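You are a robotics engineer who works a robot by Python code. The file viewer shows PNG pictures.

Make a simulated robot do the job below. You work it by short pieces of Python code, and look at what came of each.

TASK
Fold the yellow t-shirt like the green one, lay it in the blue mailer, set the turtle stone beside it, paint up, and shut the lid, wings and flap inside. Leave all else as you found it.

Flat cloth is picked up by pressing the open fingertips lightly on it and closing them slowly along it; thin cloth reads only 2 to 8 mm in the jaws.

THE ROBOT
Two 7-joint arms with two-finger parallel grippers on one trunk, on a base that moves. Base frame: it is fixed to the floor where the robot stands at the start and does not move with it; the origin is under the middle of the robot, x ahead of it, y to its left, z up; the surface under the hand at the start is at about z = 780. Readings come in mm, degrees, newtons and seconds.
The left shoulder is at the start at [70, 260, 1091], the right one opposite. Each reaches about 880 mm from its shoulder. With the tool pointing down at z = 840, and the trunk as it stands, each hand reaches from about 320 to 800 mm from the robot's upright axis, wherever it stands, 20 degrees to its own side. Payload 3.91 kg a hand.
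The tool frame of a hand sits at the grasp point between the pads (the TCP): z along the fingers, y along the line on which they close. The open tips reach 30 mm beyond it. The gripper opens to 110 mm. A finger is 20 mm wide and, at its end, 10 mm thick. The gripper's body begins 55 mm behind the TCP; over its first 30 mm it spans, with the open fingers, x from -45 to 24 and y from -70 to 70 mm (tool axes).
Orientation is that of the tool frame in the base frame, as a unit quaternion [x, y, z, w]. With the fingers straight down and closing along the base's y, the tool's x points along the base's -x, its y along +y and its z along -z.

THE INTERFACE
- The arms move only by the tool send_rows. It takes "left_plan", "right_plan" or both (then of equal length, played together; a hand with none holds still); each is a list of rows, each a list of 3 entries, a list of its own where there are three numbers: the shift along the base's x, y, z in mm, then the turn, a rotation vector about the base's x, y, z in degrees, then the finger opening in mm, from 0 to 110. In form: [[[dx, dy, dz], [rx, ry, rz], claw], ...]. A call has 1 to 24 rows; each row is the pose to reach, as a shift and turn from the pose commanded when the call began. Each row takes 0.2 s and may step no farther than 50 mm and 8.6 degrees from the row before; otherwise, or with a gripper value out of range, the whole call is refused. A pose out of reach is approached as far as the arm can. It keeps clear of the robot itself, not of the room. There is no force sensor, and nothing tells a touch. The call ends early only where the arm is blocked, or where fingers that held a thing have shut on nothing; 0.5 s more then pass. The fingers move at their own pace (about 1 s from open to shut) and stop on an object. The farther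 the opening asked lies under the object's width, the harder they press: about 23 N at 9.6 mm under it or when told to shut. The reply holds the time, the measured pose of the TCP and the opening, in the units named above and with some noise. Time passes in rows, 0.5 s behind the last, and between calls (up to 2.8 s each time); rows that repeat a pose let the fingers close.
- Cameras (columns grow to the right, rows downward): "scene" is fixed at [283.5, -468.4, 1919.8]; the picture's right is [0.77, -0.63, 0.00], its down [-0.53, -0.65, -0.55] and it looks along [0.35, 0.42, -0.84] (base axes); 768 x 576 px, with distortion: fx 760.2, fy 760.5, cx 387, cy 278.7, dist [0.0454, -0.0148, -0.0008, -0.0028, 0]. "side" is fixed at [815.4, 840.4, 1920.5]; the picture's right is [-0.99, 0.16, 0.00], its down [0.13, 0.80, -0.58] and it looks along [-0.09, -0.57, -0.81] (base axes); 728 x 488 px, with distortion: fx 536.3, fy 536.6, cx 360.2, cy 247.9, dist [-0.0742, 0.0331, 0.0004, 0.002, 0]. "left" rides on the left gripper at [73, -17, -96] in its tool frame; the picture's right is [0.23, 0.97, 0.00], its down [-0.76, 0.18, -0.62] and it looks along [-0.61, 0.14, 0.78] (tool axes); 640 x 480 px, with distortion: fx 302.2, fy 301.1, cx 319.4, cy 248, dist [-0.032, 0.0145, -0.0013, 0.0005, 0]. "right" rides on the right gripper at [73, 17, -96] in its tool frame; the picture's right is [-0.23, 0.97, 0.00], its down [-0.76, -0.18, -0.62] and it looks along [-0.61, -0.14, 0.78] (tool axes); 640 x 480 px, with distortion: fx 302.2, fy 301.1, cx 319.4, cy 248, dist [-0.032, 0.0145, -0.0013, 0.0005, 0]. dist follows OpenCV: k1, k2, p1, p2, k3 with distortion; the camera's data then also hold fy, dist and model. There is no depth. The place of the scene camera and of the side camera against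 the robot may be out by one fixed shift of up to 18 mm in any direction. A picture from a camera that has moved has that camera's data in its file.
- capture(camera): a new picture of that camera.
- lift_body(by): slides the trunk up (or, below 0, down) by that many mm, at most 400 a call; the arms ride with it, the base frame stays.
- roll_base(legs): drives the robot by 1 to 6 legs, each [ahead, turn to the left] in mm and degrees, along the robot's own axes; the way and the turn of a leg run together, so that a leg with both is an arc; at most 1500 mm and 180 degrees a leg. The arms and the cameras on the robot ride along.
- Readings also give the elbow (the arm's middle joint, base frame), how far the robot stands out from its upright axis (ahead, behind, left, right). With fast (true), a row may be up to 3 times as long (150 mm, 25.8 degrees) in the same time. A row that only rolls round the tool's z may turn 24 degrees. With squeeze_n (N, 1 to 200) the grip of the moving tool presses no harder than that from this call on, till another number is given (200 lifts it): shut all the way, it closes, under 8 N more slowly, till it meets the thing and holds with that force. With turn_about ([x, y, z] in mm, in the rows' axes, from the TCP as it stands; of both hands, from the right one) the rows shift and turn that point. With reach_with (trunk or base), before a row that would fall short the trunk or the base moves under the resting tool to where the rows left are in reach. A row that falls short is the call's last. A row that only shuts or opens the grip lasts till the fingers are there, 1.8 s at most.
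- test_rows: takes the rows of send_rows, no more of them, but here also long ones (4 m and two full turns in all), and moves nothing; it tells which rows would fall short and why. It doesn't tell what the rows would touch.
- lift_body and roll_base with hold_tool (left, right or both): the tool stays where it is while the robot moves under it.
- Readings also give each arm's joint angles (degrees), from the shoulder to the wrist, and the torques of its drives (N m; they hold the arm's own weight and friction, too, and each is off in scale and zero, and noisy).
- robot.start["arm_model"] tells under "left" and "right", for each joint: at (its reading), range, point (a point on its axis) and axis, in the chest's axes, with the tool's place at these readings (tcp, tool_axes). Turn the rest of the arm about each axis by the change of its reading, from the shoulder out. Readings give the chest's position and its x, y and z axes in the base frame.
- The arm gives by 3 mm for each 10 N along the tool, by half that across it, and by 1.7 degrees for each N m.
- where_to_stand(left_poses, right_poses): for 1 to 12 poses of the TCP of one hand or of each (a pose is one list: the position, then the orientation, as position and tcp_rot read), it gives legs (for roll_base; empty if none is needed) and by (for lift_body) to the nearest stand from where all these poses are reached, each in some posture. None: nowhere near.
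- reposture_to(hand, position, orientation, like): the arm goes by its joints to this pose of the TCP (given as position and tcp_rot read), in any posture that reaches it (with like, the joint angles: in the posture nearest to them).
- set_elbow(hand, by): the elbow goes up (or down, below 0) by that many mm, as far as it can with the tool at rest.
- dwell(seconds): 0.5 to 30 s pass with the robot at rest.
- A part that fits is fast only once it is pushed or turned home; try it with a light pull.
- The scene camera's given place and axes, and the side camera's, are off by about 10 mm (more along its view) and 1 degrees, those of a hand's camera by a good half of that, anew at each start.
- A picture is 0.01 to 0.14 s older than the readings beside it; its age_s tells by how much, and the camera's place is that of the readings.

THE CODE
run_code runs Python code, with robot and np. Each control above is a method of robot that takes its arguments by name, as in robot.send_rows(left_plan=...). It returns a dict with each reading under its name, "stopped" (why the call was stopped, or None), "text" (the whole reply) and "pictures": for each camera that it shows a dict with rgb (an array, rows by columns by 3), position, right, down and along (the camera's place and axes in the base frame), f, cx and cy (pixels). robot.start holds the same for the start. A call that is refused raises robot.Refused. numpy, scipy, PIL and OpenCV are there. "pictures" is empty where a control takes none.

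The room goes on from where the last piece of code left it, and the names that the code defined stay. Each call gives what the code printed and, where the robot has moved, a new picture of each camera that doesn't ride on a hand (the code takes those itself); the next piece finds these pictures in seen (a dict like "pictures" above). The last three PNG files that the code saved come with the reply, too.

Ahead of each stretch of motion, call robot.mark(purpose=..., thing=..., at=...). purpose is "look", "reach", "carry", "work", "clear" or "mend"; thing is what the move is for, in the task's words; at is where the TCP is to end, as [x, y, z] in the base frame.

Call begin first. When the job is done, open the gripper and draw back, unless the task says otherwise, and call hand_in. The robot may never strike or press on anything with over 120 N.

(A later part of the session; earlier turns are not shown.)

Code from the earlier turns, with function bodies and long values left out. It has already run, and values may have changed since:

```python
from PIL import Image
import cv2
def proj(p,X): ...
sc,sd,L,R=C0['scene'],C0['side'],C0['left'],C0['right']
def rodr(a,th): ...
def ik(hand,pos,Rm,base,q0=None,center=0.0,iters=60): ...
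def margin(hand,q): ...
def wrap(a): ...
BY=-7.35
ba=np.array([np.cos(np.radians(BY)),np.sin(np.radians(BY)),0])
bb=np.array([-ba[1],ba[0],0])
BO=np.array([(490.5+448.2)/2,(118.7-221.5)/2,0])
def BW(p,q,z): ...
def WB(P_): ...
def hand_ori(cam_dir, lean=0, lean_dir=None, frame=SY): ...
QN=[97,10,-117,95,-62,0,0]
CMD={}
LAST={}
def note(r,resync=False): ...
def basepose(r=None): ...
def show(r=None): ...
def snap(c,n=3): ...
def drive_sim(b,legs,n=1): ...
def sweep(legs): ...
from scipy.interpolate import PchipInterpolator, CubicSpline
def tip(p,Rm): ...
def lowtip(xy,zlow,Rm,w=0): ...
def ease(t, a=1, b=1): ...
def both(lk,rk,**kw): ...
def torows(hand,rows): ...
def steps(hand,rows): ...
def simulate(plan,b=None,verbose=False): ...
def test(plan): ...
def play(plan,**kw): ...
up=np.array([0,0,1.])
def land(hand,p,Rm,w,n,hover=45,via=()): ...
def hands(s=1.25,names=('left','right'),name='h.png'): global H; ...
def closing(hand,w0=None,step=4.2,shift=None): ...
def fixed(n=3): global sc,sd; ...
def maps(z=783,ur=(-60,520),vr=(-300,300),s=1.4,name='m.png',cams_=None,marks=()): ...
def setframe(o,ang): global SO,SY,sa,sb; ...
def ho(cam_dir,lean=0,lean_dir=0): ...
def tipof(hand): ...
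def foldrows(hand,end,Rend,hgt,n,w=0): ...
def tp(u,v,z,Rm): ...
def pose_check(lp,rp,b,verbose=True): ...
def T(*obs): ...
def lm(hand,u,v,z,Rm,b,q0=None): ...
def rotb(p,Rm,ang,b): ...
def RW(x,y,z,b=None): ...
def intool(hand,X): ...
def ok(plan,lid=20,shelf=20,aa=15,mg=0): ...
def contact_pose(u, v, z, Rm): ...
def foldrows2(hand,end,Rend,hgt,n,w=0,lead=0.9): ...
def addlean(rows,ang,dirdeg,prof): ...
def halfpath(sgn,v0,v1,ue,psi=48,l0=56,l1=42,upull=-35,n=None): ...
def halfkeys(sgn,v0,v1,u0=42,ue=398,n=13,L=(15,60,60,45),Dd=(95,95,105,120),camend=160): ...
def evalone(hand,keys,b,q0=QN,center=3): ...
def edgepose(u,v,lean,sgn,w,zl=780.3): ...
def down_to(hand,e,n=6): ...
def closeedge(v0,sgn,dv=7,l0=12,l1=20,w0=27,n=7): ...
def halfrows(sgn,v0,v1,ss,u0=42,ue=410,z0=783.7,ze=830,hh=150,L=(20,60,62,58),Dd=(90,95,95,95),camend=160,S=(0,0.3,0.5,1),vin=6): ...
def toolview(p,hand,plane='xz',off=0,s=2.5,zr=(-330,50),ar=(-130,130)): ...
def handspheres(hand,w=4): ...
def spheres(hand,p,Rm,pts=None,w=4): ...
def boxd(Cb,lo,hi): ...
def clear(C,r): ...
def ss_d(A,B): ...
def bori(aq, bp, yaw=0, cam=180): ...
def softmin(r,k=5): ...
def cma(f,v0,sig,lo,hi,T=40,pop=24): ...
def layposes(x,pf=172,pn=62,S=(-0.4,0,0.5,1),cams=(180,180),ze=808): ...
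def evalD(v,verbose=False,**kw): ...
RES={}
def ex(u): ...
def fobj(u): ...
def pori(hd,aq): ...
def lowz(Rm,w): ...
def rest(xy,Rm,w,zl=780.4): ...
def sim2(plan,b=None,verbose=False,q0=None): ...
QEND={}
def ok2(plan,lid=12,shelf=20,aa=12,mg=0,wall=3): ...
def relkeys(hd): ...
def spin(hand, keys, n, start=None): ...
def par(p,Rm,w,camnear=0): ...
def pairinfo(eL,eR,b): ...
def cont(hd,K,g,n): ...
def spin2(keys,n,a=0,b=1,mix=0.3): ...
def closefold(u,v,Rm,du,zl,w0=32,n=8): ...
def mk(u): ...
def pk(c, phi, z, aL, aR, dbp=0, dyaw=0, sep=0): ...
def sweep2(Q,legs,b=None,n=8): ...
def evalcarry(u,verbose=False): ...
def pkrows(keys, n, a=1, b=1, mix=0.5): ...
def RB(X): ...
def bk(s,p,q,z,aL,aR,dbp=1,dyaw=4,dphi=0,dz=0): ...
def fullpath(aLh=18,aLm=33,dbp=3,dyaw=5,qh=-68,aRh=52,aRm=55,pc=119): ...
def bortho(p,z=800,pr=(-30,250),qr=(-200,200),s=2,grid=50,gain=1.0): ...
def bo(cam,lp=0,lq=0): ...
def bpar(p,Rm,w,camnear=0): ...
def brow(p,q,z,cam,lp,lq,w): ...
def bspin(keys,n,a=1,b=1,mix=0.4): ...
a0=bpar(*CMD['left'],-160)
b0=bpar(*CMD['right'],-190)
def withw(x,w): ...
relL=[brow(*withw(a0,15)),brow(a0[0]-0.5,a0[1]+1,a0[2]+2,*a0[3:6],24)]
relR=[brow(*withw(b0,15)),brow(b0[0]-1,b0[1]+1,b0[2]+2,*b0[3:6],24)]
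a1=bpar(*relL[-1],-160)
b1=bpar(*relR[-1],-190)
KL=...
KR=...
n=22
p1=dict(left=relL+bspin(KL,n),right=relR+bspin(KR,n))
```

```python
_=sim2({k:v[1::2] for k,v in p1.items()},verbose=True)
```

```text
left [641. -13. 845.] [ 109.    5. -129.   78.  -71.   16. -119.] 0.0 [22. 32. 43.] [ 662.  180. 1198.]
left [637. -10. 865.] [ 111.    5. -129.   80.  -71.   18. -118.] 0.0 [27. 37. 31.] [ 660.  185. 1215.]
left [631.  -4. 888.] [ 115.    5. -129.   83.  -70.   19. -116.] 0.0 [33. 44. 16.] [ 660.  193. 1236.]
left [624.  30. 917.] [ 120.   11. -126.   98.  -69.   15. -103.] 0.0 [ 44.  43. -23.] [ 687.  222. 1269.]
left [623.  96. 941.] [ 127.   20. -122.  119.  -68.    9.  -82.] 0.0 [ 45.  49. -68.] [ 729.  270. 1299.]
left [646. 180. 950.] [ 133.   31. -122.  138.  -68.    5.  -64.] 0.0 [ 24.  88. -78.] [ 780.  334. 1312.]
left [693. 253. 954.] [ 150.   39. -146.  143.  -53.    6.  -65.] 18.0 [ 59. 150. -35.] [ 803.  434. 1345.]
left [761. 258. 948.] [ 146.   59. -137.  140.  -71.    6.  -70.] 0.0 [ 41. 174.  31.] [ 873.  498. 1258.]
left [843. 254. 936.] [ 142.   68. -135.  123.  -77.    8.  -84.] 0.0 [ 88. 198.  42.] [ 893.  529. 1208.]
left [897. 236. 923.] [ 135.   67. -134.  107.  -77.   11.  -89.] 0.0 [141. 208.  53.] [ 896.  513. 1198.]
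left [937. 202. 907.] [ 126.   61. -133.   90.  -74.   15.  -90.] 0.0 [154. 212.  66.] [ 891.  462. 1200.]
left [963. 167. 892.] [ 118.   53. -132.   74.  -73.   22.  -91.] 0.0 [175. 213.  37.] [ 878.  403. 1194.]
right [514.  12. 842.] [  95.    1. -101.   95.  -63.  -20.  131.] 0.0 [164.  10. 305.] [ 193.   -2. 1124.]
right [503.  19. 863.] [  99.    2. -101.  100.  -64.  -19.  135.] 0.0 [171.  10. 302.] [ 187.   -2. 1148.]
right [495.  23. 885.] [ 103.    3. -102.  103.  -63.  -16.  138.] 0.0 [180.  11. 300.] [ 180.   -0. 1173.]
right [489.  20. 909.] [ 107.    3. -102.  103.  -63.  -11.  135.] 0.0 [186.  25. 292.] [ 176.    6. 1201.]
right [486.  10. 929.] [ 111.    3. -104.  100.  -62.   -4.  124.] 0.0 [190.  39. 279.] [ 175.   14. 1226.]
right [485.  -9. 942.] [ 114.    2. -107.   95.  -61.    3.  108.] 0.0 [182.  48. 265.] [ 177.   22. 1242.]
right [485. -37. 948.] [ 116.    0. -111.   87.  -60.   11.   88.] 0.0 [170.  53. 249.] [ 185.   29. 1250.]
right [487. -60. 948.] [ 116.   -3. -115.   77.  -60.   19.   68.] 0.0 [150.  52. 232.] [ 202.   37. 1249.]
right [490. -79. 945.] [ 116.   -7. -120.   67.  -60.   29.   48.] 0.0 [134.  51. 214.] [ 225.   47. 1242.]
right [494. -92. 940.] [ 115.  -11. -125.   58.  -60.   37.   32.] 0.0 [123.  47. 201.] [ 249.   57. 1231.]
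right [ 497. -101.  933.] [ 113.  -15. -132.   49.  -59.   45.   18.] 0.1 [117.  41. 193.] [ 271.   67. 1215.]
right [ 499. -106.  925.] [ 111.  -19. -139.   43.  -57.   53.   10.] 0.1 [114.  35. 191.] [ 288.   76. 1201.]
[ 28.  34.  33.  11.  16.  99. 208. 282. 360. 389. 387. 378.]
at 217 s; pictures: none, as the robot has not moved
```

```python
HP,HZ,WQ=220.,857.,157.
def lidax(al):
    a=np.radians(al); return -np.cos(a)*ba+np.sin(a)*up, -np.sin(a)*ba-np.cos(a)*up      # r-hat, d-hat (inside normal)
def wingax(sg,al,th):
    r_,d_=lidax(al); t=np.radians(th); w_=sg*np.cos(t)*bb+np.sin(t)*d_; n_=-sg*np.sin(t)*bb+np.cos(t)*d_; return r_,w_,n_
def wingpose(sg,al,th,gam,r=178,wd=42,w=0,back=0,off=0,al_o=None):
    r_,w_,n_=wingax(sg,al,th); P_=BW(HP,sg*WQ,HZ)+r*r_+wd*w_+off*n_
    if al_o is not None: r_,w_,n_=wingax(sg,al_o,th)
    g=np.radians(gam); z=-(np.cos(g)*r_+np.sin(g)*w_); x=np.sin(g)*r_-np.cos(g)*w_; y=np.cross(z,x)
    return (P_-z*back,np.c_[x,y,z],float(w))
def keyposes(u):
    lam,dl,gam=u[4:7]
    Ls=[brow(468,263,784,dl-180,lam*np.cos(np.radians(dl)),lam*np.sin(np.radians(dl)),70),brow(380,320,860,dl-180,lam*np.cos(np.radians(dl)),lam*np.sin(np.radians(dl)),70),brow(220,345,890,-55,-8,12,40),brow(120,200,895,-80,-4,4,40),brow(120,110,885,-90,-2,0,40),brow(120,110,786,-90,-2,0,40)]
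    Lw=[wingpose(1,90,0,gam,back=50,al_o=70),wingpose(1,72,0,gam),wingpose(1,70,50,gam),wingpose(1,66,100,gam),wingpose(1,35,97,0,wd=32)]
    Rs=[brow(38,-55,795,-90,-2,0,50)]
    Rw=[wingpose(-1,90,0,gam,back=50,al_o=70),wingpose(-1,72,0,gam),wingpose(-1,70,50,gam),wingpose(-1,66,100,gam),wingpose(-1,35,97,0,wd=32),brow(0,-30,900,10,-38,-15,0)]
    return {'left':Ls+Lw,'right':Rs+Rw}
def evalX(u,verbose=False,sel=None):
    b=list(u[:4]); K=keyposes(u); res=[]
    for hd in K:
        q=np.array(QN,float)
        for i,(p,R_,w) in enumerate(K[hd]):
            if sel and i not in sel[hd]: continue
            q,e,pts=ik(hd,p,R_,b,q,center=6,iters=40); mg=min(margin(hd,q),q[3]-15,165-abs(wrap(q[6]))) if e<1.5 else -e
            A=spheres(hd,p,R_,pts,w); c=clear(*A); ld=c[0] if (hd=='left' and i<6) else 99
            res.append([mg*2+8,ld,c[2]-10])
            if verbose: print(hd,i,q.round(0),round(e,1),np.round(c),pts[3].round(0),pts[4].round(0))
    leg=min(np.hypot(b[0]-534,b[1]-749),np.hypot(b[0]-412,b[1]+175))-310
    return np.r_[np.array(res).ravel(),leg]
bs=cma(lambda u:softmin(evalX(u)),[130,220,-22,1150,25,140,30],[40,50,8,50,6,15,6],[-50,50,-50,1000,0,100,10],[280,400,10,1330,42,185,50],T=45,pop=15); RES['X']=bs
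print(bs[0],bs[1].round(0)); print(evalX(bs[1],True).min())
```

```text
14.93303193700772 [  42.  160.  -24. 1051.   42.  152.   24.]
left 0 [  92.   27. -115.   41.  -32.   11.  -73.] 0.0 [ 70. 152. 218.] [ 592.  361. 1049.] [ 794.  254. 1001.]
left 1 [ 102.   49. -106.   79.  -45.   -5.  -70.] 0.0 [ 86. 146. 156.] [ 565.  501. 1099.] [ 730.  336. 1082.]
left 2 [ 122.   48. -119.   92.  -69.   20.  -83.] 0.0 [ 78. 157.  83.] [ 539.  509. 1183.] [ 675.  318. 1173.]
left 3 [ 125.   27. -119.  106.  -66.   22.  -76.] 0.0 [ 32.  41. 133.] [ 541.  385. 1240.] [ 567.  160. 1183.]
left 4 [ 123.   10. -121.   92.  -64.   29.  -84.] 0.0 [ 31.  51. 139.] [ 527.  274. 1241.] [ 555.   52. 1171.]
left 5 [ 111.   11. -121.   92.  -63.   17.  -83.] 0.0 [ 31.  14. 144.] [ 558.  265. 1170.] [ 570.   49. 1079.]
left 6 [ 134.   38. -113.   93.  -62.   23. -105.] 0.0 [  7. 194.  43.] [ 514.  465. 1260.] [ 603.  252. 1296.]
left 7 [ 129.   40. -109.  105.  -61.   16.  -95.] 0.0 [ 33. 140. 100.] [ 527.  470. 1237.] [ 578.  241. 1251.]
left 8 [ 134.   32. -113.  125.  -66.  -10.  -24.] 0.0 [ 64. 129. 164.] [ 512.  425. 1277.] [ 479.  200. 1223.]
left 9 [ 142.    2. -127.  123.  -70.   -6.   47.] 0.0 [ 82. 121. 197.] [ 435.  260. 1339.] [ 404.   84. 1187.]
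left 10 [ 138.  -14. -132.  139.  -73.  -22.   78.] 0.1 [135.  53. 242.] [ 402.  159. 1305.] [ 334.   92. 1091.]
right 0 [ 110.    6. -115.   95.  -65.   16.   71.] 0.0 [113.  -9. 243.] [ 324. -265. 1169.] [ 470. -100. 1089.]
right 1 [ 120.    5. -138.   30.  -49.   73.  213.] 0.1 [  7. 194.  43.] [ 307. -255. 1218.] [ 528. -309. 1271.]
right 2 [ 119.   17. -115.   55.  -62.   46.  211.] 0.0 [ 33. 140. 100.] [ 267. -320. 1217.] [ 499. -311. 1248.]
right 3 [112.  35. -93.  94. -59.   3. 275.] 0.0 [ 64. 129. 164.] [ 200. -406. 1172.] [ 402. -296. 1214.]
right 4 [ 120.   25. -105.  110.  -65.  -20.  348.] 0.0 [ 82. 121. 197.] [ 229. -355. 1224.] [ 385. -183. 1199.]
right 5 [ 113.   33. -108.  128.  -60.  -42.  350.] 0.0 [135.  53. 298.] [ 212. -397. 1173.] [ 330. -203. 1116.]
right 6 [ 118.   23. -105.  135.  -58.  -24.  354.] 0.1 [213.  39. 323.] [ 247. -346. 1212.] [ 306. -131. 1140.]
17.900156541155013
at 217 s; pictures: none, as the robot has not moved
```

```python
selS={'left':[0,1,2,3,4,5],'right':[0]}; selC={'left':[6,7,8,9,10],'right':[1,2,3,4,5,6]}
def fS(u): return evalX([u[0],u[1],u[2],u[3],u[4],u[5],25],sel=selS)
for lm_ in(10,20):
    bs=cma(lambda u:softmin(fS(u))-0.03*u[1]*0-0.05*abs(u[3]-1094),[170,230,-30,1094,lm_*.9,140],[40,50,8,30,3,15],[0,50,-60,950,0,100],[300,400,10,1250,lm_,185],T=16,pop=15); RES['S',lm_]=bs
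    print(lm_,bs[0],bs[1].round(0)); print(evalX([*bs[1],25],True,sel=selS).min())
```

```text
10 18.400962513014225 [156. 217. -30. 999.  10. 138.]
left 0 [ 105.   15. -135.   34.  -64.   41.  -82.] 0.1 [ 66. 184. 153.] [ 700.  290. 1073.] [ 892.  158. 1057.]
left 1 [ 123.   35. -126.   77.  -70.   26.  -68.] 0.0 [106. 168.  88.] [ 689.  436. 1160.] [ 822.  244. 1143.]
left 2 [ 138.   52. -120.  121.  -71.   21.  -54.] 0.0 [ 78. 157.  88.] [ 644.  564. 1176.] [ 672.  331. 1169.]
left 3 [ 135.   24. -113.  123.  -63.   27.  -49.] 0.0 [32. 41. 53.] [ 635.  391. 1245.] [ 569.  176. 1179.]
left 4 [ 132.    8. -115.  106.  -62.   33.  -61.] 0.0 [31. 51. 64.] [ 610.  285. 1243.] [ 558.   69. 1168.]
left 5 [ 120.    7. -117.  109.  -61.   20.  -58.] 0.0 [31. 14. 75.] [ 647.  259. 1177.] [ 572.   60. 1078.]
right 0 [ 119.   16. -113.  116.  -65.   17.   76.] 0.0 [113.  -9. 244.] [ 335. -275. 1170.] [ 468. -101. 1088.]
31.14626062326215
20 22.18719513937078 [ 148.  262.  -28. 1036.   20.  158.]
left 0 [ 100.   15. -121.   44.  -59.   17.  -56.] 0.0 [ 86. 174. 142.] [ 693.  350. 1087.] [ 860.  189. 1056.]
left 1 [ 115.   33. -116.   83.  -66.    7.  -41.] 0.0 [ 93. 155. 101.] [ 691.  476. 1161.] [ 790.  266. 1137.]
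left 2 [ 127.   45. -117.  117.  -67.   15.  -52.] 0.0 [ 78. 157.  82.] [ 659.  563. 1200.] [ 679.  332. 1173.]
left 3 [ 128.   16. -113.  115.  -62.   23.  -51.] 0.0 [32. 41. 50.] [ 633.  386. 1256.] [ 572.  172. 1182.]
left 4 [ 126.   -0. -116.   95.  -62.   32.  -64.] 0.0 [31. 51. 75.] [ 597.  284. 1246.] [ 558.   66. 1169.]
left 5 [ 114.   -1. -117.   96.  -61.   19.  -63.] 0.0 [31. 14. 89.] [ 628.  264. 1175.] [ 571.   58. 1078.]
right 0 [ 114.   22. -116.  114.  -65.   13.   69.] 0.0 [113.  -9. 238.] [ 325. -261. 1173.] [ 475. -101. 1090.]
31.14626062326215
at 217 s; pictures: none, as the robot has not moved
```

```python
b1_=basepose()
def solvelegs(b,tgt,T2):
    from scipy.optimize import fsolve
    def f(x): e=drive_sim(b,[(0,x[0]),(x[1],T2)])[-1]; return [e[0]-tgt[0],e[1]-tgt[1]]
    x=fsolve(f,[-50,300]); legs=[[0,round(x[0],1)],[round(x[1]),T2]]; r_=tgt[2]-b[2]-x[0]-T2
    return legs+([[0,round(r_,1)]] if abs(r_)>0.6 else [])
SS=(150,225,-29)
for T2 in(0,60,100,124): print(T2,solvelegs(b1_,SS,T2))
legs=solvelegs(b1_,SS,124); eS=drive_sim(b1_,legs)[-1]
def relpath(uL,uR,n=14):
    KL=[[0,*a1],[0.3,160,65,858,a1[3],-17,-2,26],[0.6,(160+uL[0])/2,(65+uL[1])/2,884,(a1[3]+uL[3])/2,-8+uL[4]/2,uL[5]/2,35],[1,*uL,50]]
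    KR=[[0,*b1],[0.3,29,71,858,b1[3],b1[4],b1[5],26],[0.6,(29+uR[0])/2+5,(71+uR[1])/2+5,892,(b1[3]*2+uR[3])/3,-20,12,35],[1,*uR,45]]
    return dict(left=relL+bspin(KL,n),right=relR+bspin(KR,n))
def toB(pose,bfrom,bto):
    Rz=rodr([0,0,1],np.radians(bto[2]-bfrom[2])); return (np.r_[bto[:2],0]+Rz@(pose[0]-np.r_[bfrom[:2],0]),Rz@pose[1],pose[2])
tR_=toB(brow(25,-60,900,-100,-10,-5,45),eS,b1_); print(np.round(bpar(*tR_,-150)))
for cand in((110,100,890,-80,-5,8),(70,110,890,-75,0,15),(60,160,890,-70,0,15)):
    tL_=toB(brow(*cand,50),eS,b1_); uL=bpar(*tL_,-150)[:6]; uR=bpar(*tR_,-150)[:6]; print(np.round(uL))
    pl=relpath(uL,uR); print(sim2(pl)); print(QEND['left'].round(0),sweep2(dict(QEND),legs,n=12).round(0))
```

```text
0 [[0, np.float64(-42.2)], [296, 0], [0, np.float64(83.3)]]
60 [[0, np.float64(-72.2)], [310, 60], [0, np.float64(53.3)]]
100 [[0, np.float64(-92.2)], [337, 100], [0, np.float64(33.3)]]
124 [[0, np.float64(-104.2)], [362, 124], [0, np.float64(21.3)]]
[-184.   50.  900. -141.  -11.    3.   45.]
[ -15.  114.  890. -121.    1.    9.]
{'left': {'n': 16, 'step': [31.2, 8.8], 'margin': 13, 'j7': (-119, -45), 'lid': 21, 'wall': 26, 'shelf': -17, 'tab': 107}, 'right': {'n': 16, 'step': [35.3, 6.9], 'margin': 18, 'j7': (87, 139), 'lid': 162, 'wall': 9, 'shelf': 297, 'tab': 89}, 'aa': 26}
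[ 118.   10. -112.  113.  -60.   11.  -45.] [ 44.  32. -15.]
[ -39.  148.  890. -116.   10.   11.]
{'left': {'n': 16, 'step': [36.8, 10.4], 'margin': 13, 'j7': (-119, -35), 'lid': 21, 'wall': 26, 'shelf': -30, 'tab': 107}, 'right': {'n': 16, 'step': [35.3, 6.9], 'margin': 18, 'j7': (87, 139), 'lid': 162, 'wall': 9, 'shelf': 297, 'tab': 89}, 'aa': 26}
[ 116.   16. -107.  123.  -57.    6.  -35.] [ 42.  30. -23.]
[ -13.  193.  890. -111.   10.   11.]
{'left': {'n': 16, 'step': [37.5, 11.1], 'margin': 11, 'j7': (-119, -28), 'lid': 21, 'wall': 24, 'shelf': -39, 'tab': 107}, 'right': {'n': 16, 'step': [35.3, 6.9], 'margin': 18, 'j7': (87, 139), 'lid': 162, 'wall': 9, 'shelf': 297, 'tab': 89}, 'aa': 26}
[ 117.   23. -107.  132.  -57.    4.  -28.] [ 41.  30. -29.]
at 217 s; pictures: none, as the robot has not moved
```

```python
legs=solvelegs(b1_,SS,60)
def fcar(u,verbose=False):
    pl=relpath(list(u),uR,n=6); q=np.array(LAST['left_joint angles'],float); m=[]; 
    for p,R_,w in pl['left'][2:]:
        q,e,pts=ik('left',p,R_,b1_,q,center=3,iters=25); c=clear(*spheres('left',p,R_,pts,w)); m.append([c[0]+10,c[1]+10,c[2]+12,2*(min(margin('left',q),q[3]-15) if e<1.5 else -e)+8])
    s=sweep2({'left':q},legs,n=4)
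    if verbose: print(np.round(m),q.round(0),s.round(0))
    return np.r_[np.array(m).ravel(),s[0]-15,s[1]+5,s[2]-10]
bs=cma(lambda u:softmin(fcar(u)),[0,40,885,-130,-10,0],[30,30,5,15,8,8],[-200,-100,880,-170,-45,-30],[120,150,920,-90,30,45],T=20,pop=14); print(bs); print(fcar(bs[1],True).min())
```

```text
(np.float64(25.54039794420052), array([-173. ,    3.8,  919.3, -168.4,   18.7,    9. ]))
[[ 36.  45.  44.  33.]
 [ 48.  57.  34.  33.]
 [ 95.  53.  39.  42.]
 [ 96.  64.  58.  53.]
 [ 99. 133.  79.  47.]
 [106. 173.  97.  41.]] [ 111.   -7. -103.   81.  -55.   23.  -99.] [66. 62. 64.]
32.68383700807007
at 217 s; pictures: none, as the robot has not moved
```

```python
for u in([-30,30,888,-135,-5,5],[-60,40,888,-135,0,8],[-60,60,888,-130,8,8],[-90,60,890,-130,10,10],[0,20,885,-140,-12,0]):
    r_=fcar(u); print(u,r_[:-3].reshape(-1,4).min(0).round(0)-[10,10,12,8],r_[-3:].round(0)+[15,-5,10], np.round(bpar(*toB(brow(*u,50),b1_,eS),-90)))
```

```text
[-30, 30, 888, -135, -5, 5] [26. 29. 22. 25.] [ 4. 28. 58.] [154.  27. 888. -94.  -7.   0.  50.]
[-60, 40, 888, -135, 0, 8] [26. 23. 20. 25.] [30. 35. 49.] [125.  14. 888. -94.  -5.   6.  50.]
[-60, 60, 888, -130, 8, 8] [26. 25.  9. 25.] [34. 35. 24.] [112.  30. 888. -89.   1.  11.  50.]
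[-90, 60, 890, -130, 10, 10] [26. 28.  9. 25.] [44. 34. 31.] [ 89.  10. 890. -89.   1.  14.  50.]
[0, 20, 885, -140, -12, 0] [26. 22. 22. 21.] [-17.  25.  81.] [184.  39. 885. -99.  -9.  -8.  50.]
at 217 s; pictures: none, as the robot has not moved
```

```python
tR_=toB(brow(-30,-120,900,-100,-12,-10,45),eS,b1_); uR=bpar(*tR_,-150)[:6]; print(np.round(uR))
KL=[[0,*a1],[0.27,160,64,856,a1[3],-17,-2,26],[0.5,112,50,884,-156,-15,0,32],[1,-70,35,895,-135,0,7,50]]
KR=[[0,*b1],[0.27,28,70,858,b1[3],b1[4],b1[5],26],[0.5,-25,68,890,-182,-26,11,32],[1,*uR,45]]
p1=dict(left=relL+bspin(KL,16),right=relR+bspin(KR,16))
robot.mark(purpose='clear',thing='yellow t-shirt',at=[float(x) for x in p1['left'][-1][0]])
if ok2(p1,shelf=18): play(p1)
fixed(3); H={c:snap(c,2) for c in('left','right')}; Image.fromarray(np.hstack([H['left']['rgb'],H['right']['rgb']])).save('h.png')
Image.fromarray(np.hstack([bortho(sc,808,gain=.75),bortho(sd,805,gain=.75)])).save('z.png')
```

```text
[-265.   41.  900. -141.  -16.    0.]
{'left': {'n': 18, 'step': [23.8, 3.8], 'margin': 13, 'j7': (-119, -66), 'lid': 21, 'wall': 30, 'shelf': 23, 'tab': 107}, 'right': {'n': 18, 'step': [33.1, 5.9], 'margin': 9, 'j7': (79, 139), 'lid': 162, 'wall': 9, 'shelf': 298, 'tab': 89}, 'aa': 26}
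t 226.2 stopped None base [ 261.7  498.7  -70.2 1093.9]
left [404.7  -3.8 924.5] dev [-0.2  0.3 -0.3] [ 0.3  0.  -0. ] w 49.7 q [ 115.   -5. -110.   87.  -66.   20.  -68.] elb [590.0, 177.0, 1243.0] tq [21.93, 4.39, 6.86, -2.88, 0.1, -0.15, -0.33]
right [203.3  23.8 929. ] dev [-0.1 -0.3  0.1] [ 0.4  0.1 -0.1] w 45.4 q [112.  46. -99. 134. -70.   9.  79.] elb [-102.0, 9.0, 1198.0] tq [19.64, -3.01, 8.57, -2.77, 0.51, -0.11, 0.16]
at 226 s; pictures: scene, side, h.png, z.png
```

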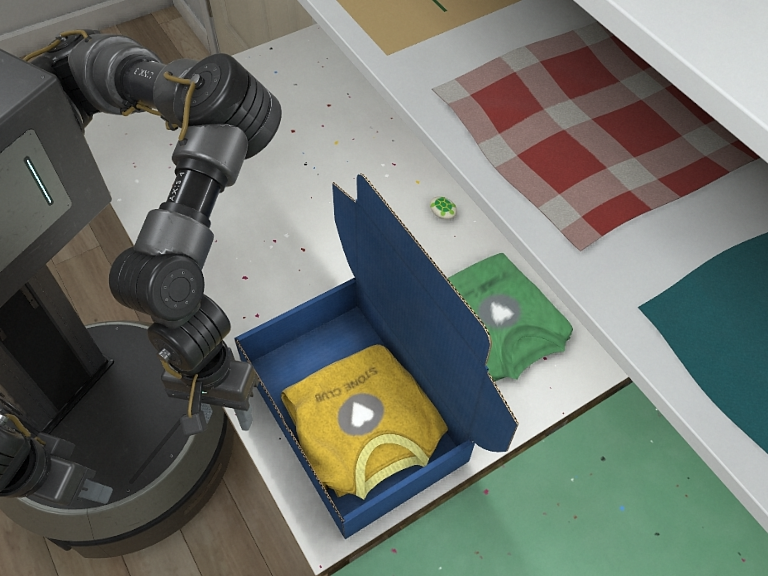

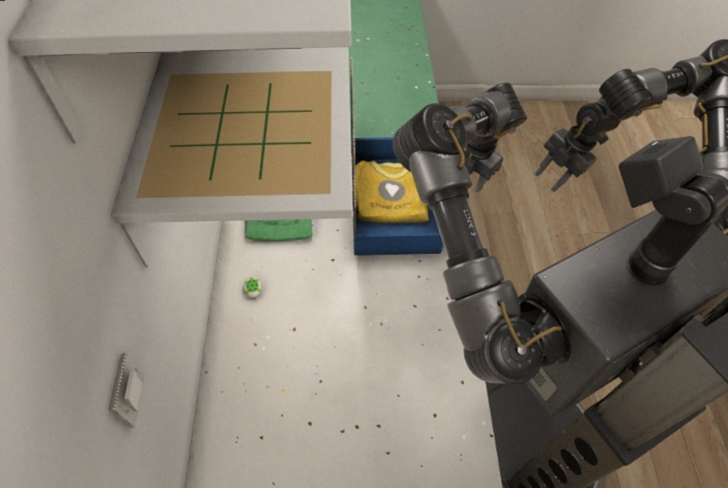

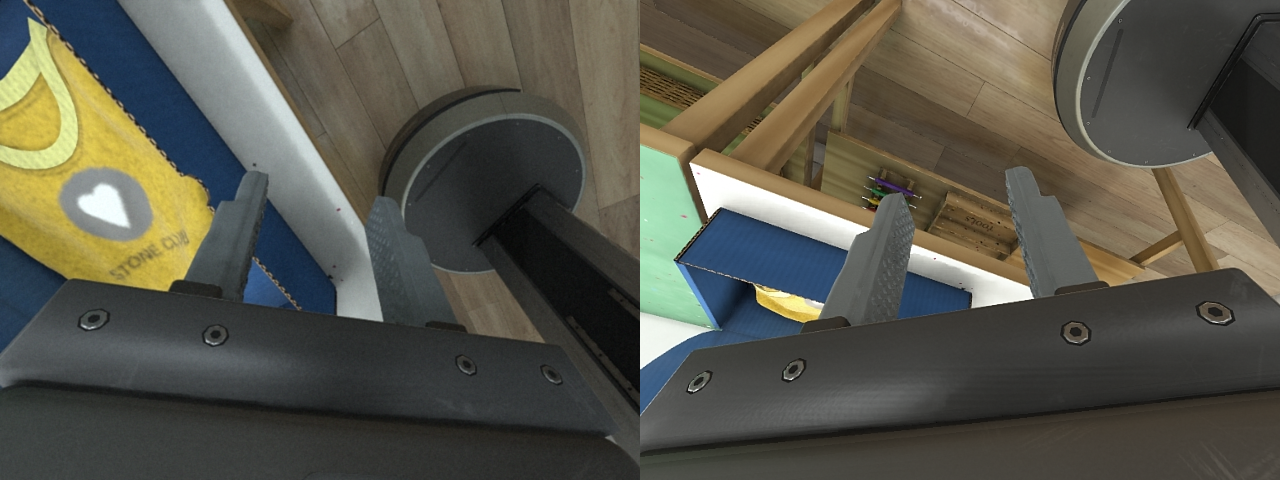

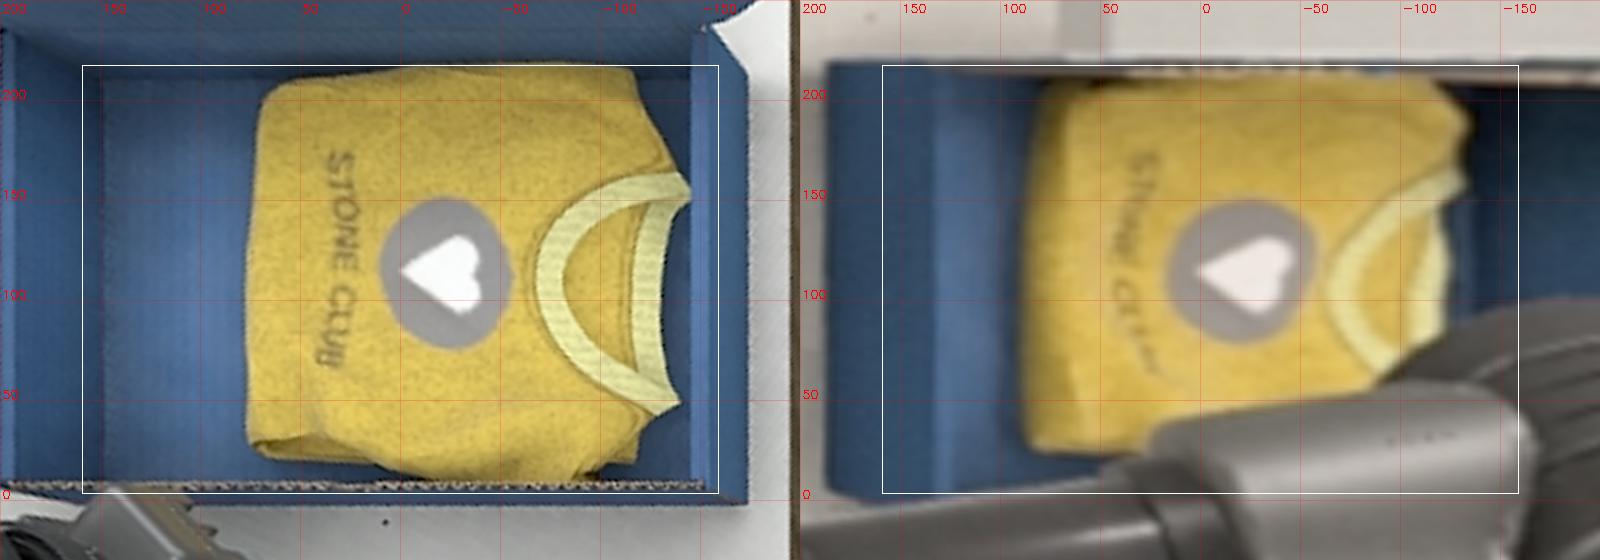

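```python
Q={hd:np.array(LAST[hd+'_joint angles']) for hd in('left','right')}
legs=[[float(a),float(b)] for a,b in solvelegs(basepose(),(150,225,-29),50)]
m=sweep2(Q,legs,n=14); e=drive_sim(basepose(),legs)[-1]; print(legs,m,np.round(e))
if m.min()>25:
    robot.mark(purpose='reach',thing='turtle stone',at=[float(x) for x in BW(468,263,814)])
    r=robot.roll_base(legs=legs); note(r,True); show(); print(r['stopped'])
```

```text
[[0.0, -67.0], [305.0, 50.0], [0.0, 58.2]] [32.  35.4 54.3] [ 150.  225.  -29. 1094.]
t 234.5 stopped None base [ 145.3  221.1  -29.3 1093.9]
left [582.6 -66.3 924.2] dev [0. 0. 0.] [0. 0. 0.] w 49.7 q [ 115.   -5. -110.   87.  -66.   20.  -69.] elb [604.0, 192.0, 1243.1] tq [22.0, 3.6, 6.74, -2.94, 0.0, -0.18, -0.28]
right [ 411.6 -175.5  929.1] dev [0. 0. 0.] [0. 0. 0.] w 45.4 q [112.  45. -99. 134. -70.   9.  80.] elb [192.0, -387.0, 1198.0] tq [19.74, -1.91, 8.86, -2.3, 0.7, -0.07, 0.03]
None
at 235 s; pictures: scene, side
```

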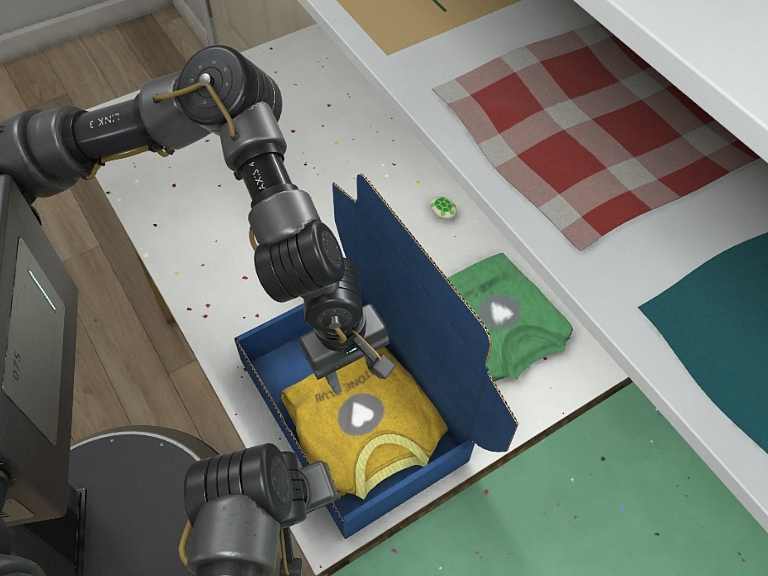

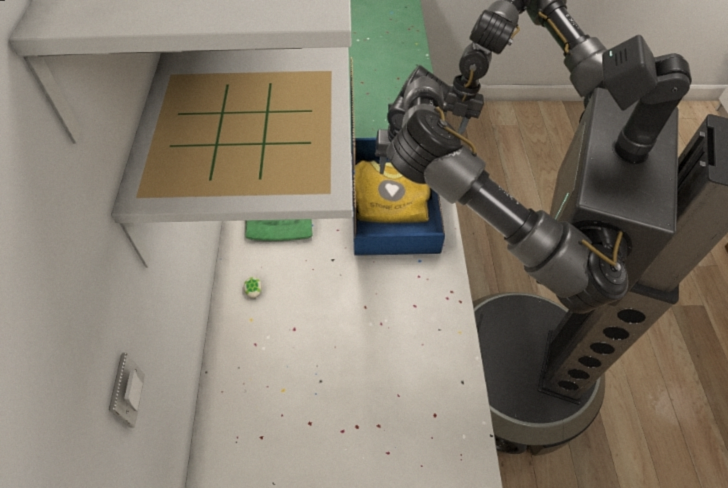

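```python
fixed(3); H={c:snap(c,3) for c in('left','right')}
Image.fromarray(np.hstack([cv2.resize(H[c]['rgb'][:330],None,fx=1.3,fy=1.3,interpolation=cv2.INTER_CUBIC) for c in('left','right')])).save('h.png')
Image.fromarray(np.vstack([np.hstack([bortho(H['left'],z,gain=.75) for z in(800,815)]),np.hstack([bortho(sc,815,gain=.75),bortho(sd,815,gain=.75)])])).save('z.png')
print(H['left']['raw'].keys()); print(WB(H['left']['position']))
```

```text
dict_keys(['position', 'right', 'down', 'along', 'f', 'cx', 'cy', 'fy', 'dist', 'model', 'age_s', 'rgb'])
[ 118.   -64.4 1027.9]
at 235 s; pictures: h.png, z.png
```

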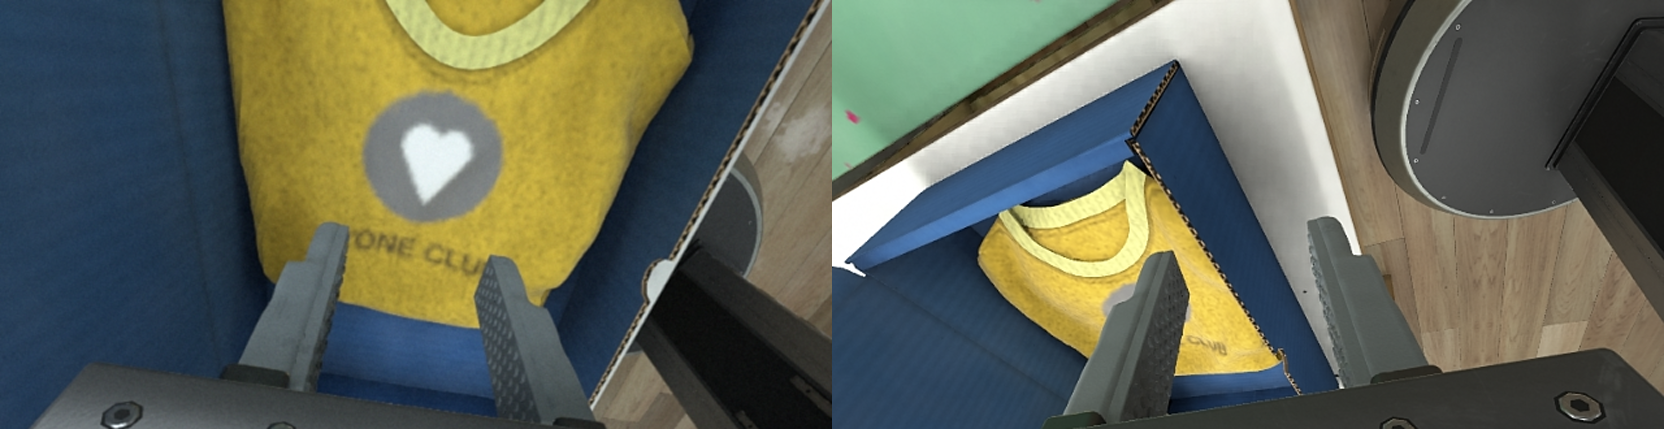

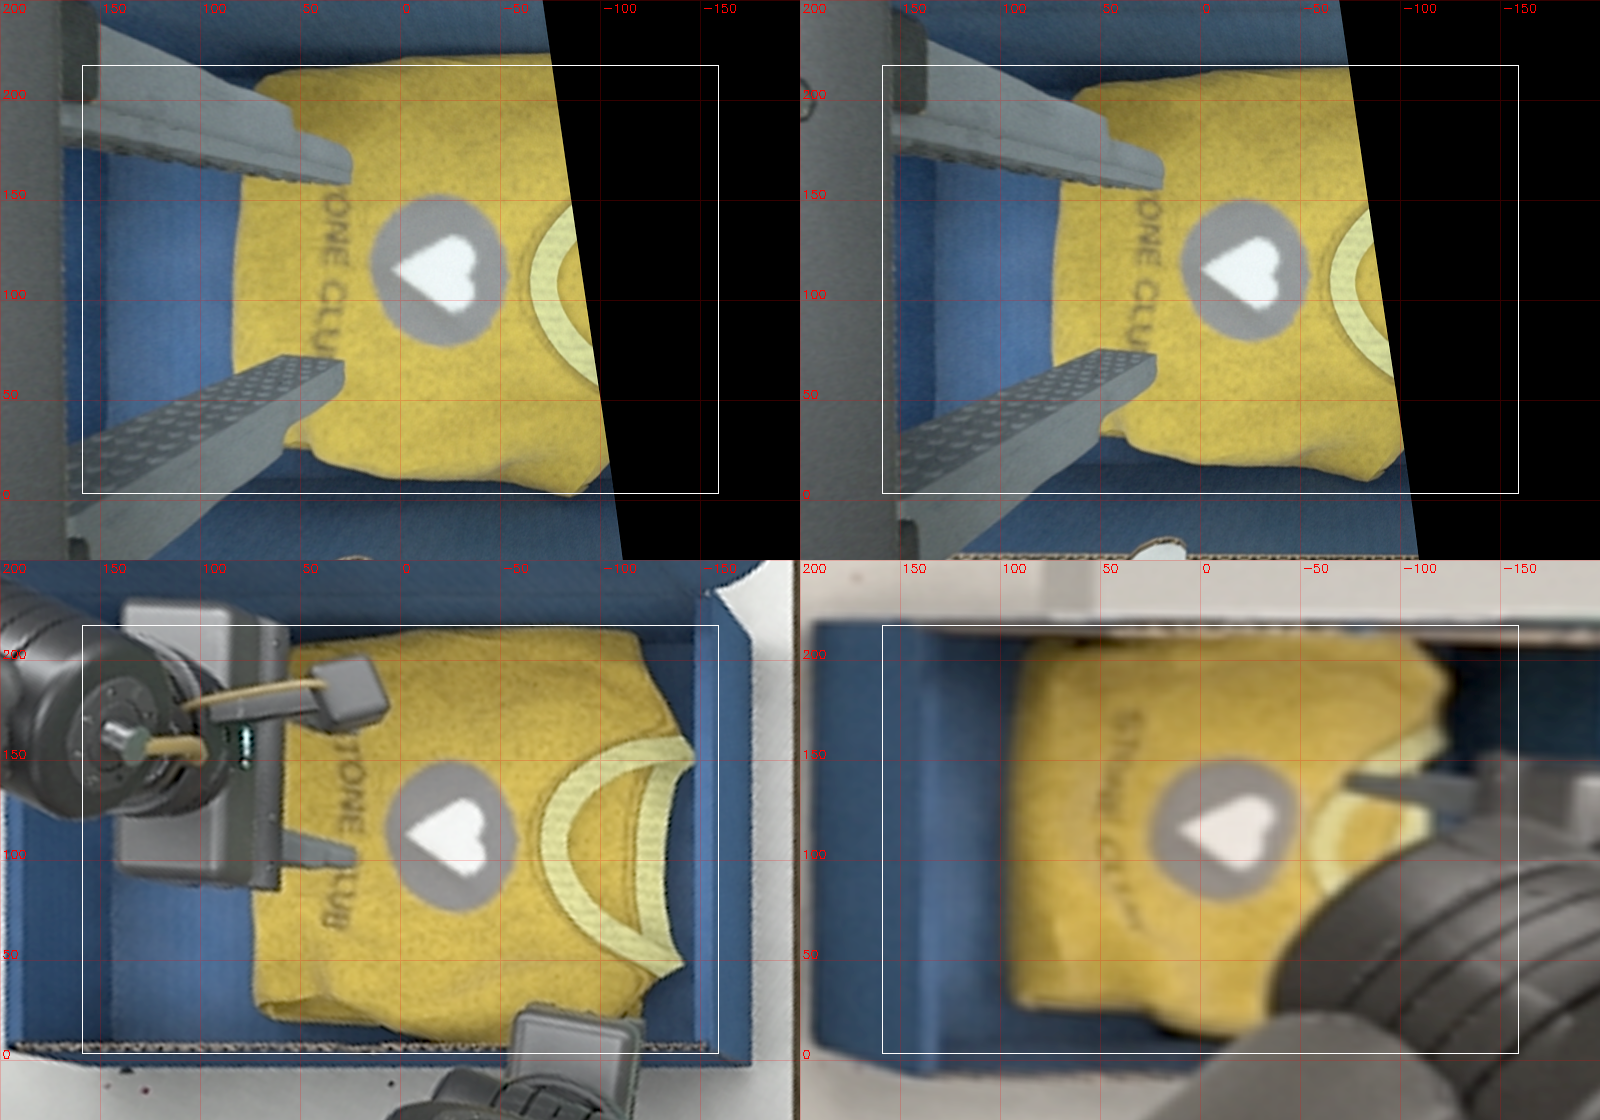

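```python
r=robot.test_rows(left_plan=[[[0,0,0],[0,0,0],50]]); print(r['text'][:200], list(r.keys()))
a0=bpar(*CMD['left'],-90); b0=bpar(*CMD['right'],-90); print(np.round([a0,b0]))
SL=(15*np.cos(np.radians(175)),15*np.sin(np.radians(175)))
KL=[[0,*a0],[0.28,122,185,893,-80,-5,8,62],[0.52,205,335,884,-52,-8,10,74],[0.76,360,335,864,-22,-13,6,80],[1,452,265,838,-5,*SL,80]]
KR=[[0,*b0],[0.6,-22,-88,880,-92,-2,-2,50],[1,-19,-76,864,-90,0,0,50]]
nn=23; p1=dict(left=bspin(KL,nn),right=bspin(KR,10)); p1['right']+=[p1['right'][-1]]*(nn-10); print(sim2(p1)); print(QEND)
print(sim2(dict(left=p1['left']+[brow(468,263,784,-5,*SL,80)])),QEND['left'])
```

```text
every row is in reach ['stopped', 'text', 'every row is in reach', 'pictures']
[[ 117.   -3.  894.  -94.   -4.    5.   50.]
 [ -35. -125.  900. -100.  -12.  -10.   45.]]
{'left': {'n': 23, 'step': [44.8, 7.0], 'margin': 13, 'j7': (-65, -39), 'lid': 12, 'wall': 31, 'shelf': 11, 'tab': 129}, 'right': {'n': 23, 'step': [9.4, 3.1], 'margin': 10, 'j7': (78, 79), 'lid': 166, 'wall': 6, 'shelf': 236, 'tab': 169}, 'aa': 103}
{'left': array([ 101.6,   19.8, -120.1,   48.5,  -66.5,   14.3,  -40.6]), 'right': array([ 118.9,   21.3, -116.6,  125.3,  -62.3,   13.4,   79. ])}
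{'left': {'n': 24, 'step': [56.4, 7.0], 'margin': 13, 'j7': (-65, -39), 'lid': 12, 'wall': 31, 'shelf': 11, 'tab': 75}, 'aa': 111} [  94.4   15.5 -121.6   36.4  -62.4   16.6  -45.2]
at 235 s; pictures: scene, side
```

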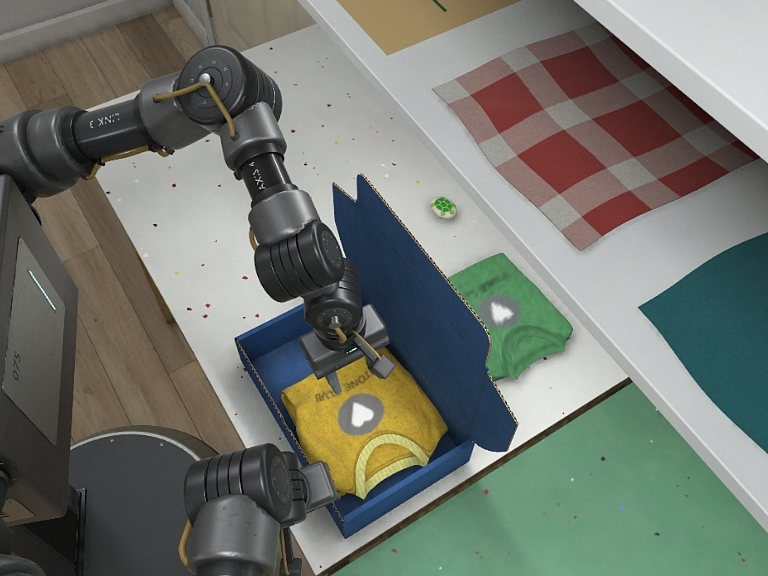

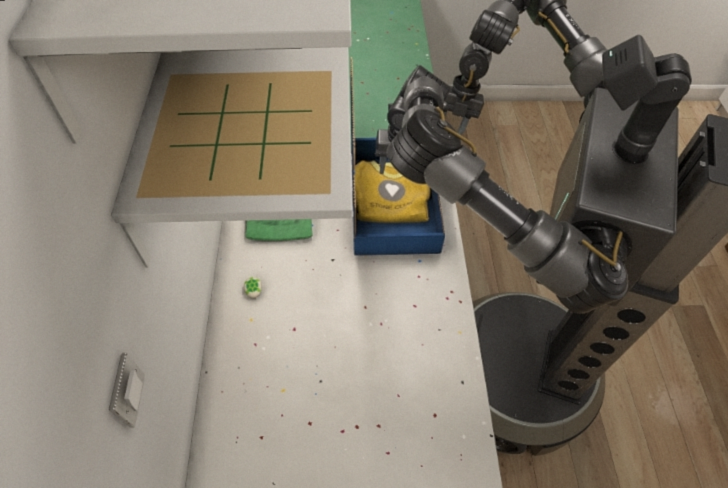

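```python
def mkL(u): return [[0,*a0],[0.27,u[0],u[1],u[2],-84,u[3],u[4],62],[0.52,u[5],u[6],u[7],-58,u[8],u[9],74],[0.77,365,u[10],852,-24,-13,8,80],[1,452,265,838,-5,*SL,80]]
def fL(u):
    s=sim2(dict(left=bspin(mkL(u),14,mix=0)))['left']; return softmin(np.array([s['lid'],s['wall']+8,s['shelf']-5,2*s['margin']+12,45.]),3)
bs=cma(fL,[95,190,886,-5,12,190,355,860,-6,16,350],[15,15,4,5,5,15,15,10,5,5,15],[40,150,878,-20,0,120,300,835,-20,0,300],[140,240,900,10,30,240,400,890,10,35,390],T=25,pop=12); print(bs)
KL=mkL(bs[1]); p1['left']=bspin(KL,24); p1['right']=bspin(KR,10); p1['right']+=[p1['right'][-1]]*14; print(sim2(p1))
```

```text
(np.float64(26.11080619029014), array([ 86.8, 150. , 892.3,   8.8,  26.6, 238.2, 400. , 889.2, -16.6,   7.1, 300. ]))
{'left': {'n': 24, 'step': [70.0, 9.9], 'margin': 10, 'j7': (-66, -40), 'lid': 38, 'wall': 28, 'shelf': 28, 'tab': 129}, 'right': {'n': 24, 'step': [9.4, 3.1], 'margin': 10, 'j7': (78, 79), 'lid': 166, 'wall': 6, 'shelf': 236, 'tab': 169}, 'aa': 103}
at 235 s; pictures: none, as the robot has not moved
```

```python
KL=[[0,*a0],[0.25,95,175,888,-84,0,16,62],[0.52,175,360,866,-58,-6,18,74],[0.78,350,345,852,-24,-14,9,80],[1,452,265,838,-5,*SL,80]]
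p1['left']=bspin(KL,24,mix=0.3); print(sim2(dict(left=p1['left']),verbose=True))
```

```text
left [579. -43. 924.] [ 116.   -0. -109.   95.  -63.   18.  -65.] 0.0 [43. 77. 45.] [ 620.  218. 1249.]
left [577. -17. 923.] [ 116.    5. -109.  102.  -61.   15.  -61.] 0.0 [47. 71. 33.] [ 636.  247. 1251.]
left [577.  10. 923.] [ 116.   10. -109.  109.  -60.   13.  -58.] 0.0 [50. 67. 23.] [ 651.  277. 1251.]
left [578.  39. 921.] [ 116.   15. -108.  115.  -59.   10.  -56.] 0.0 [52. 63. 17.] [ 664.  310. 1248.]
left [581.  68. 920.] [ 116.   21. -108.  121.  -58.    8.  -54.] 0.0 [52. 41. 14.] [ 675.  344. 1244.]
left [584.  98. 918.] [ 116.   26. -108.  126.  -58.    7.  -52.] 0.0 [52. 29. 15.] [ 683.  378. 1239.]
left [589. 130. 916.] [ 116.   32. -109.  130.  -58.    5.  -51.] 0.0 [51. 32. 24.] [ 687.  414. 1233.]
left [599. 167. 913.] [ 116.   38. -110.  134.  -59.    5.  -51.] 0.0 [48. 52. 52.] [ 687.  458. 1225.]
left [615. 208. 909.] [ 117.   46. -111.  137.  -60.    4.  -53.] 0.0 [52. 85. 97.] [ 681.  508. 1213.]
left [635. 246. 905.] [ 118.   54. -112.  137.  -62.    4.  -56.] 0.0 [ 53. 120. 122.] [ 670.  557. 1197.]
left [657. 276. 900.] [ 118.   60. -113.  135.  -64.    4.  -59.] 0.0 [ 74. 148. 120.] [ 656.  593. 1182.]
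left [679. 292. 896.] [ 117.   64. -113.  132.  -65.    4.  -59.] 0.0 [ 93. 161. 116.] [ 649.  610. 1171.]
left [700. 291. 893.] [ 116.   63. -113.  128.  -65.    3.  -57.] 0.0 [100. 159. 111.] [ 651.  608. 1168.]
left [728. 285. 890.] [ 114.   61. -113.  123.  -65.    2.  -55.] 0.0 [108. 153. 105.] [ 658.  596. 1168.]
left [761. 278. 888.] [ 113.   58. -113.  116.  -65.    2.  -52.] 0.0 [ 88. 146.  99.] [ 667.  578. 1170.]
left [795. 269. 885.] [ 112.   55. -114.  109.  -65.    1.  -49.] 0.0 [ 81. 144.  98.] [ 677.  556. 1172.]
left [827. 260. 883.] [ 111.   51. -114.  101.  -65.    2.  -47.] 0.0 [ 91. 151. 100.] [ 685.  532. 1174.]
left [853. 252. 881.] [ 109.   47. -115.   94.  -65.    3.  -45.] 0.0 [ 96. 163. 101.] [ 692.  509. 1174.]
left [874. 241. 878.] [ 108.   44. -115.   87.  -65.    4.  -44.] 0.0 [104. 164.  99.] [ 698.  485. 1173.]
left [893. 227. 876.] [ 107.   39. -116.   80.  -65.    5.  -42.] 0.0 [111. 166.  83.] [ 703.  457. 1172.]
left [909. 209. 874.] [ 106.   35. -116.   73.  -66.    7.  -41.] 0.0 [109. 169.  71.] [ 705.  426. 1169.]
left [923. 191. 871.] [ 104.   30. -117.   65.  -66.    9.  -40.] 0.0 [103. 175.  66.] [ 706.  394. 1165.]
left [934. 172. 869.] [ 103.   25. -118.   57.  -66.   11.  -40.] 0.0 [100. 182.  71.] [ 704.  361. 1159.]
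left [944. 155. 867.] [ 101.   20. -119.   48.  -67.   14.  -41.] 0.0 [ 96. 189.  78.] [ 699.  326. 1151.]
[113. 132. 156. 184. 214. 242. 273. 312. 359. 404. 437. 457. 462. 468. 478. 491. 502. 510. 514. 510. 505. 499. 486. 473.]
{'left': {'n': 24, 'step': [43.8, 6.7], 'margin': 7, 'j7': (-64, -40), 'lid': 42, 'wall': 29, 'shelf': 14, 'tab': 129}, 'aa': 112}
at 235 s; pictures: none, as the robot has not moved
```

```python
KL=[[0,*a0],[0.12,78,70,890,-90,-3,9,56],[0.27,62,185,884,-82,-2,15,62],[0.53,160,358,866,-58,-6,17,74],[0.79,345,348,852,-24,-14,9,80],[1,452,265,838,-5,*SL,80]]
p1['left']=bspin(KL,24,mix=0.3)
robot.mark(purpose='reach',thing='turtle stone',at=[float(x) for x in brow(468,263,784,-5,*SL,80)[0]])
if ok2(p1,shelf=28): play(p1)
fixed(2); hands()
```

```text
{'left': {'n': 24, 'step': [44.7, 6.7], 'margin': 1, 'j7': (-63, -39), 'lid': 49, 'wall': 25, 'shelf': 12, 'tab': 129}, 'right': {'n': 24, 'step': [9.4, 3.1], 'margin': 10, 'j7': (78, 79), 'lid': 166, 'wall': 6, 'shelf': 236, 'tab': 169}, 'aa': 91}
NOT RUN
at 235 s; pictures: h.png
```

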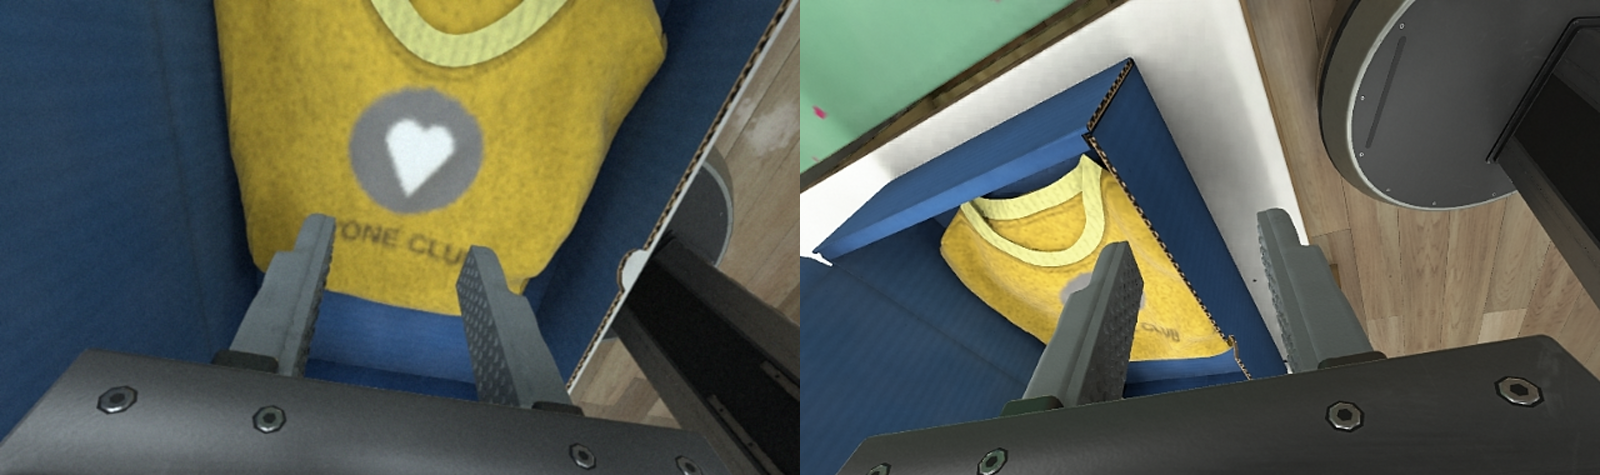

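```python
def mkL2(lp,lq,pp=85,z=880): return [[0,*a0],[0.13,pp+8,70,z+4,-91,lp*.55-2,5+(lq-5)*.55,56],[0.29,pp,190,z,-84,lp,lq,62],[0.54,170,358,866,-58,lp*.3-6,lq*.8,74],[0.79,345,348,852,-24,-14,9,80],[1,452,265,838,-5,*SL,80]]
for lp,lq in((0,25),(8,20),(8,27),(14,24)):
    print(lp,lq,sim2(dict(left=bspin(mkL2(lp,lq),24,mix=0.3)))['left'])
```

```text
0 25 {'n': 24, 'step': [43.8, 7.0], 'margin': 3, 'j7': (-64, -39), 'lid': 43, 'wall': 20, 'shelf': 20, 'tab': 129}
8 20 {'n': 24, 'step': [43.7, 7.0], 'margin': 9, 'j7': (-65, -39), 'lid': 41, 'wall': 16, 'shelf': 22, 'tab': 129}
8 27 {'n': 24, 'step': [43.6, 7.2], 'margin': 8, 'j7': (-64, -39), 'lid': 41, 'wall': 15, 'shelf': 25, 'tab': 129}
14 24 {'n': 24, 'step': [43.5, 7.2], 'margin': 12, 'j7': (-65, -39), 'lid': 35, 'wall': 12, 'shelf': 26, 'tab': 129}
at 235 s; pictures: none, as the robot has not moved
```

```python
b=basepose()
for cz in(1094,1040,1010,980):
    bb_=[*b[:3],cz]; q0={hd:ik(hd,CMD[hd][0],CMD[hd][1],bb_,np.array(LAST[hd+'_joint angles']),center=3)[0] for hd in('left','right')}
    pl=dict(left=bspin(mkL2(6,22,90),24,mix=0.3),right=p1['right']); s=sim2(pl,bb_,q0=q0); print(cz,s['left'],s['right']['margin'])
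    print('   ',evalX([*bb_,15,175,25],sel=selS).min().round(0),evalX([*bb_,15,175,25],sel=selC).min().round(0))
```

```text
1094 {'n': 24, 'step': [43.4, 7.0], 'margin': 8, 'j7': (-64, -39), 'lid': 40, 'wall': 17, 'shelf': 21, 'tab': 129} 10
    2.0 -39.0
1040 {'n': 24, 'step': [43.4, 7.0], 'margin': 9, 'j7': (-64, -39), 'lid': 40, 'wall': 17, 'shelf': 43, 'tab': 129} 12
    30.0 -30.0
1010 {'n': 24, 'step': [43.4, 7.0], 'margin': 10, 'j7': (-65, -39), 'lid': 40, 'wall': 17, 'shelf': 57, 'tab': 129} 14
    31.0 -22.0
980 {'n': 24, 'step': [43.4, 7.0], 'margin': 11, 'j7': (-66, -40), 'lid': 40, 'wall': 17, 'shelf': 73, 'tab': 129} 16
    31.0 -10.0
at 235 s; pictures: none, as the robot has not moved
```

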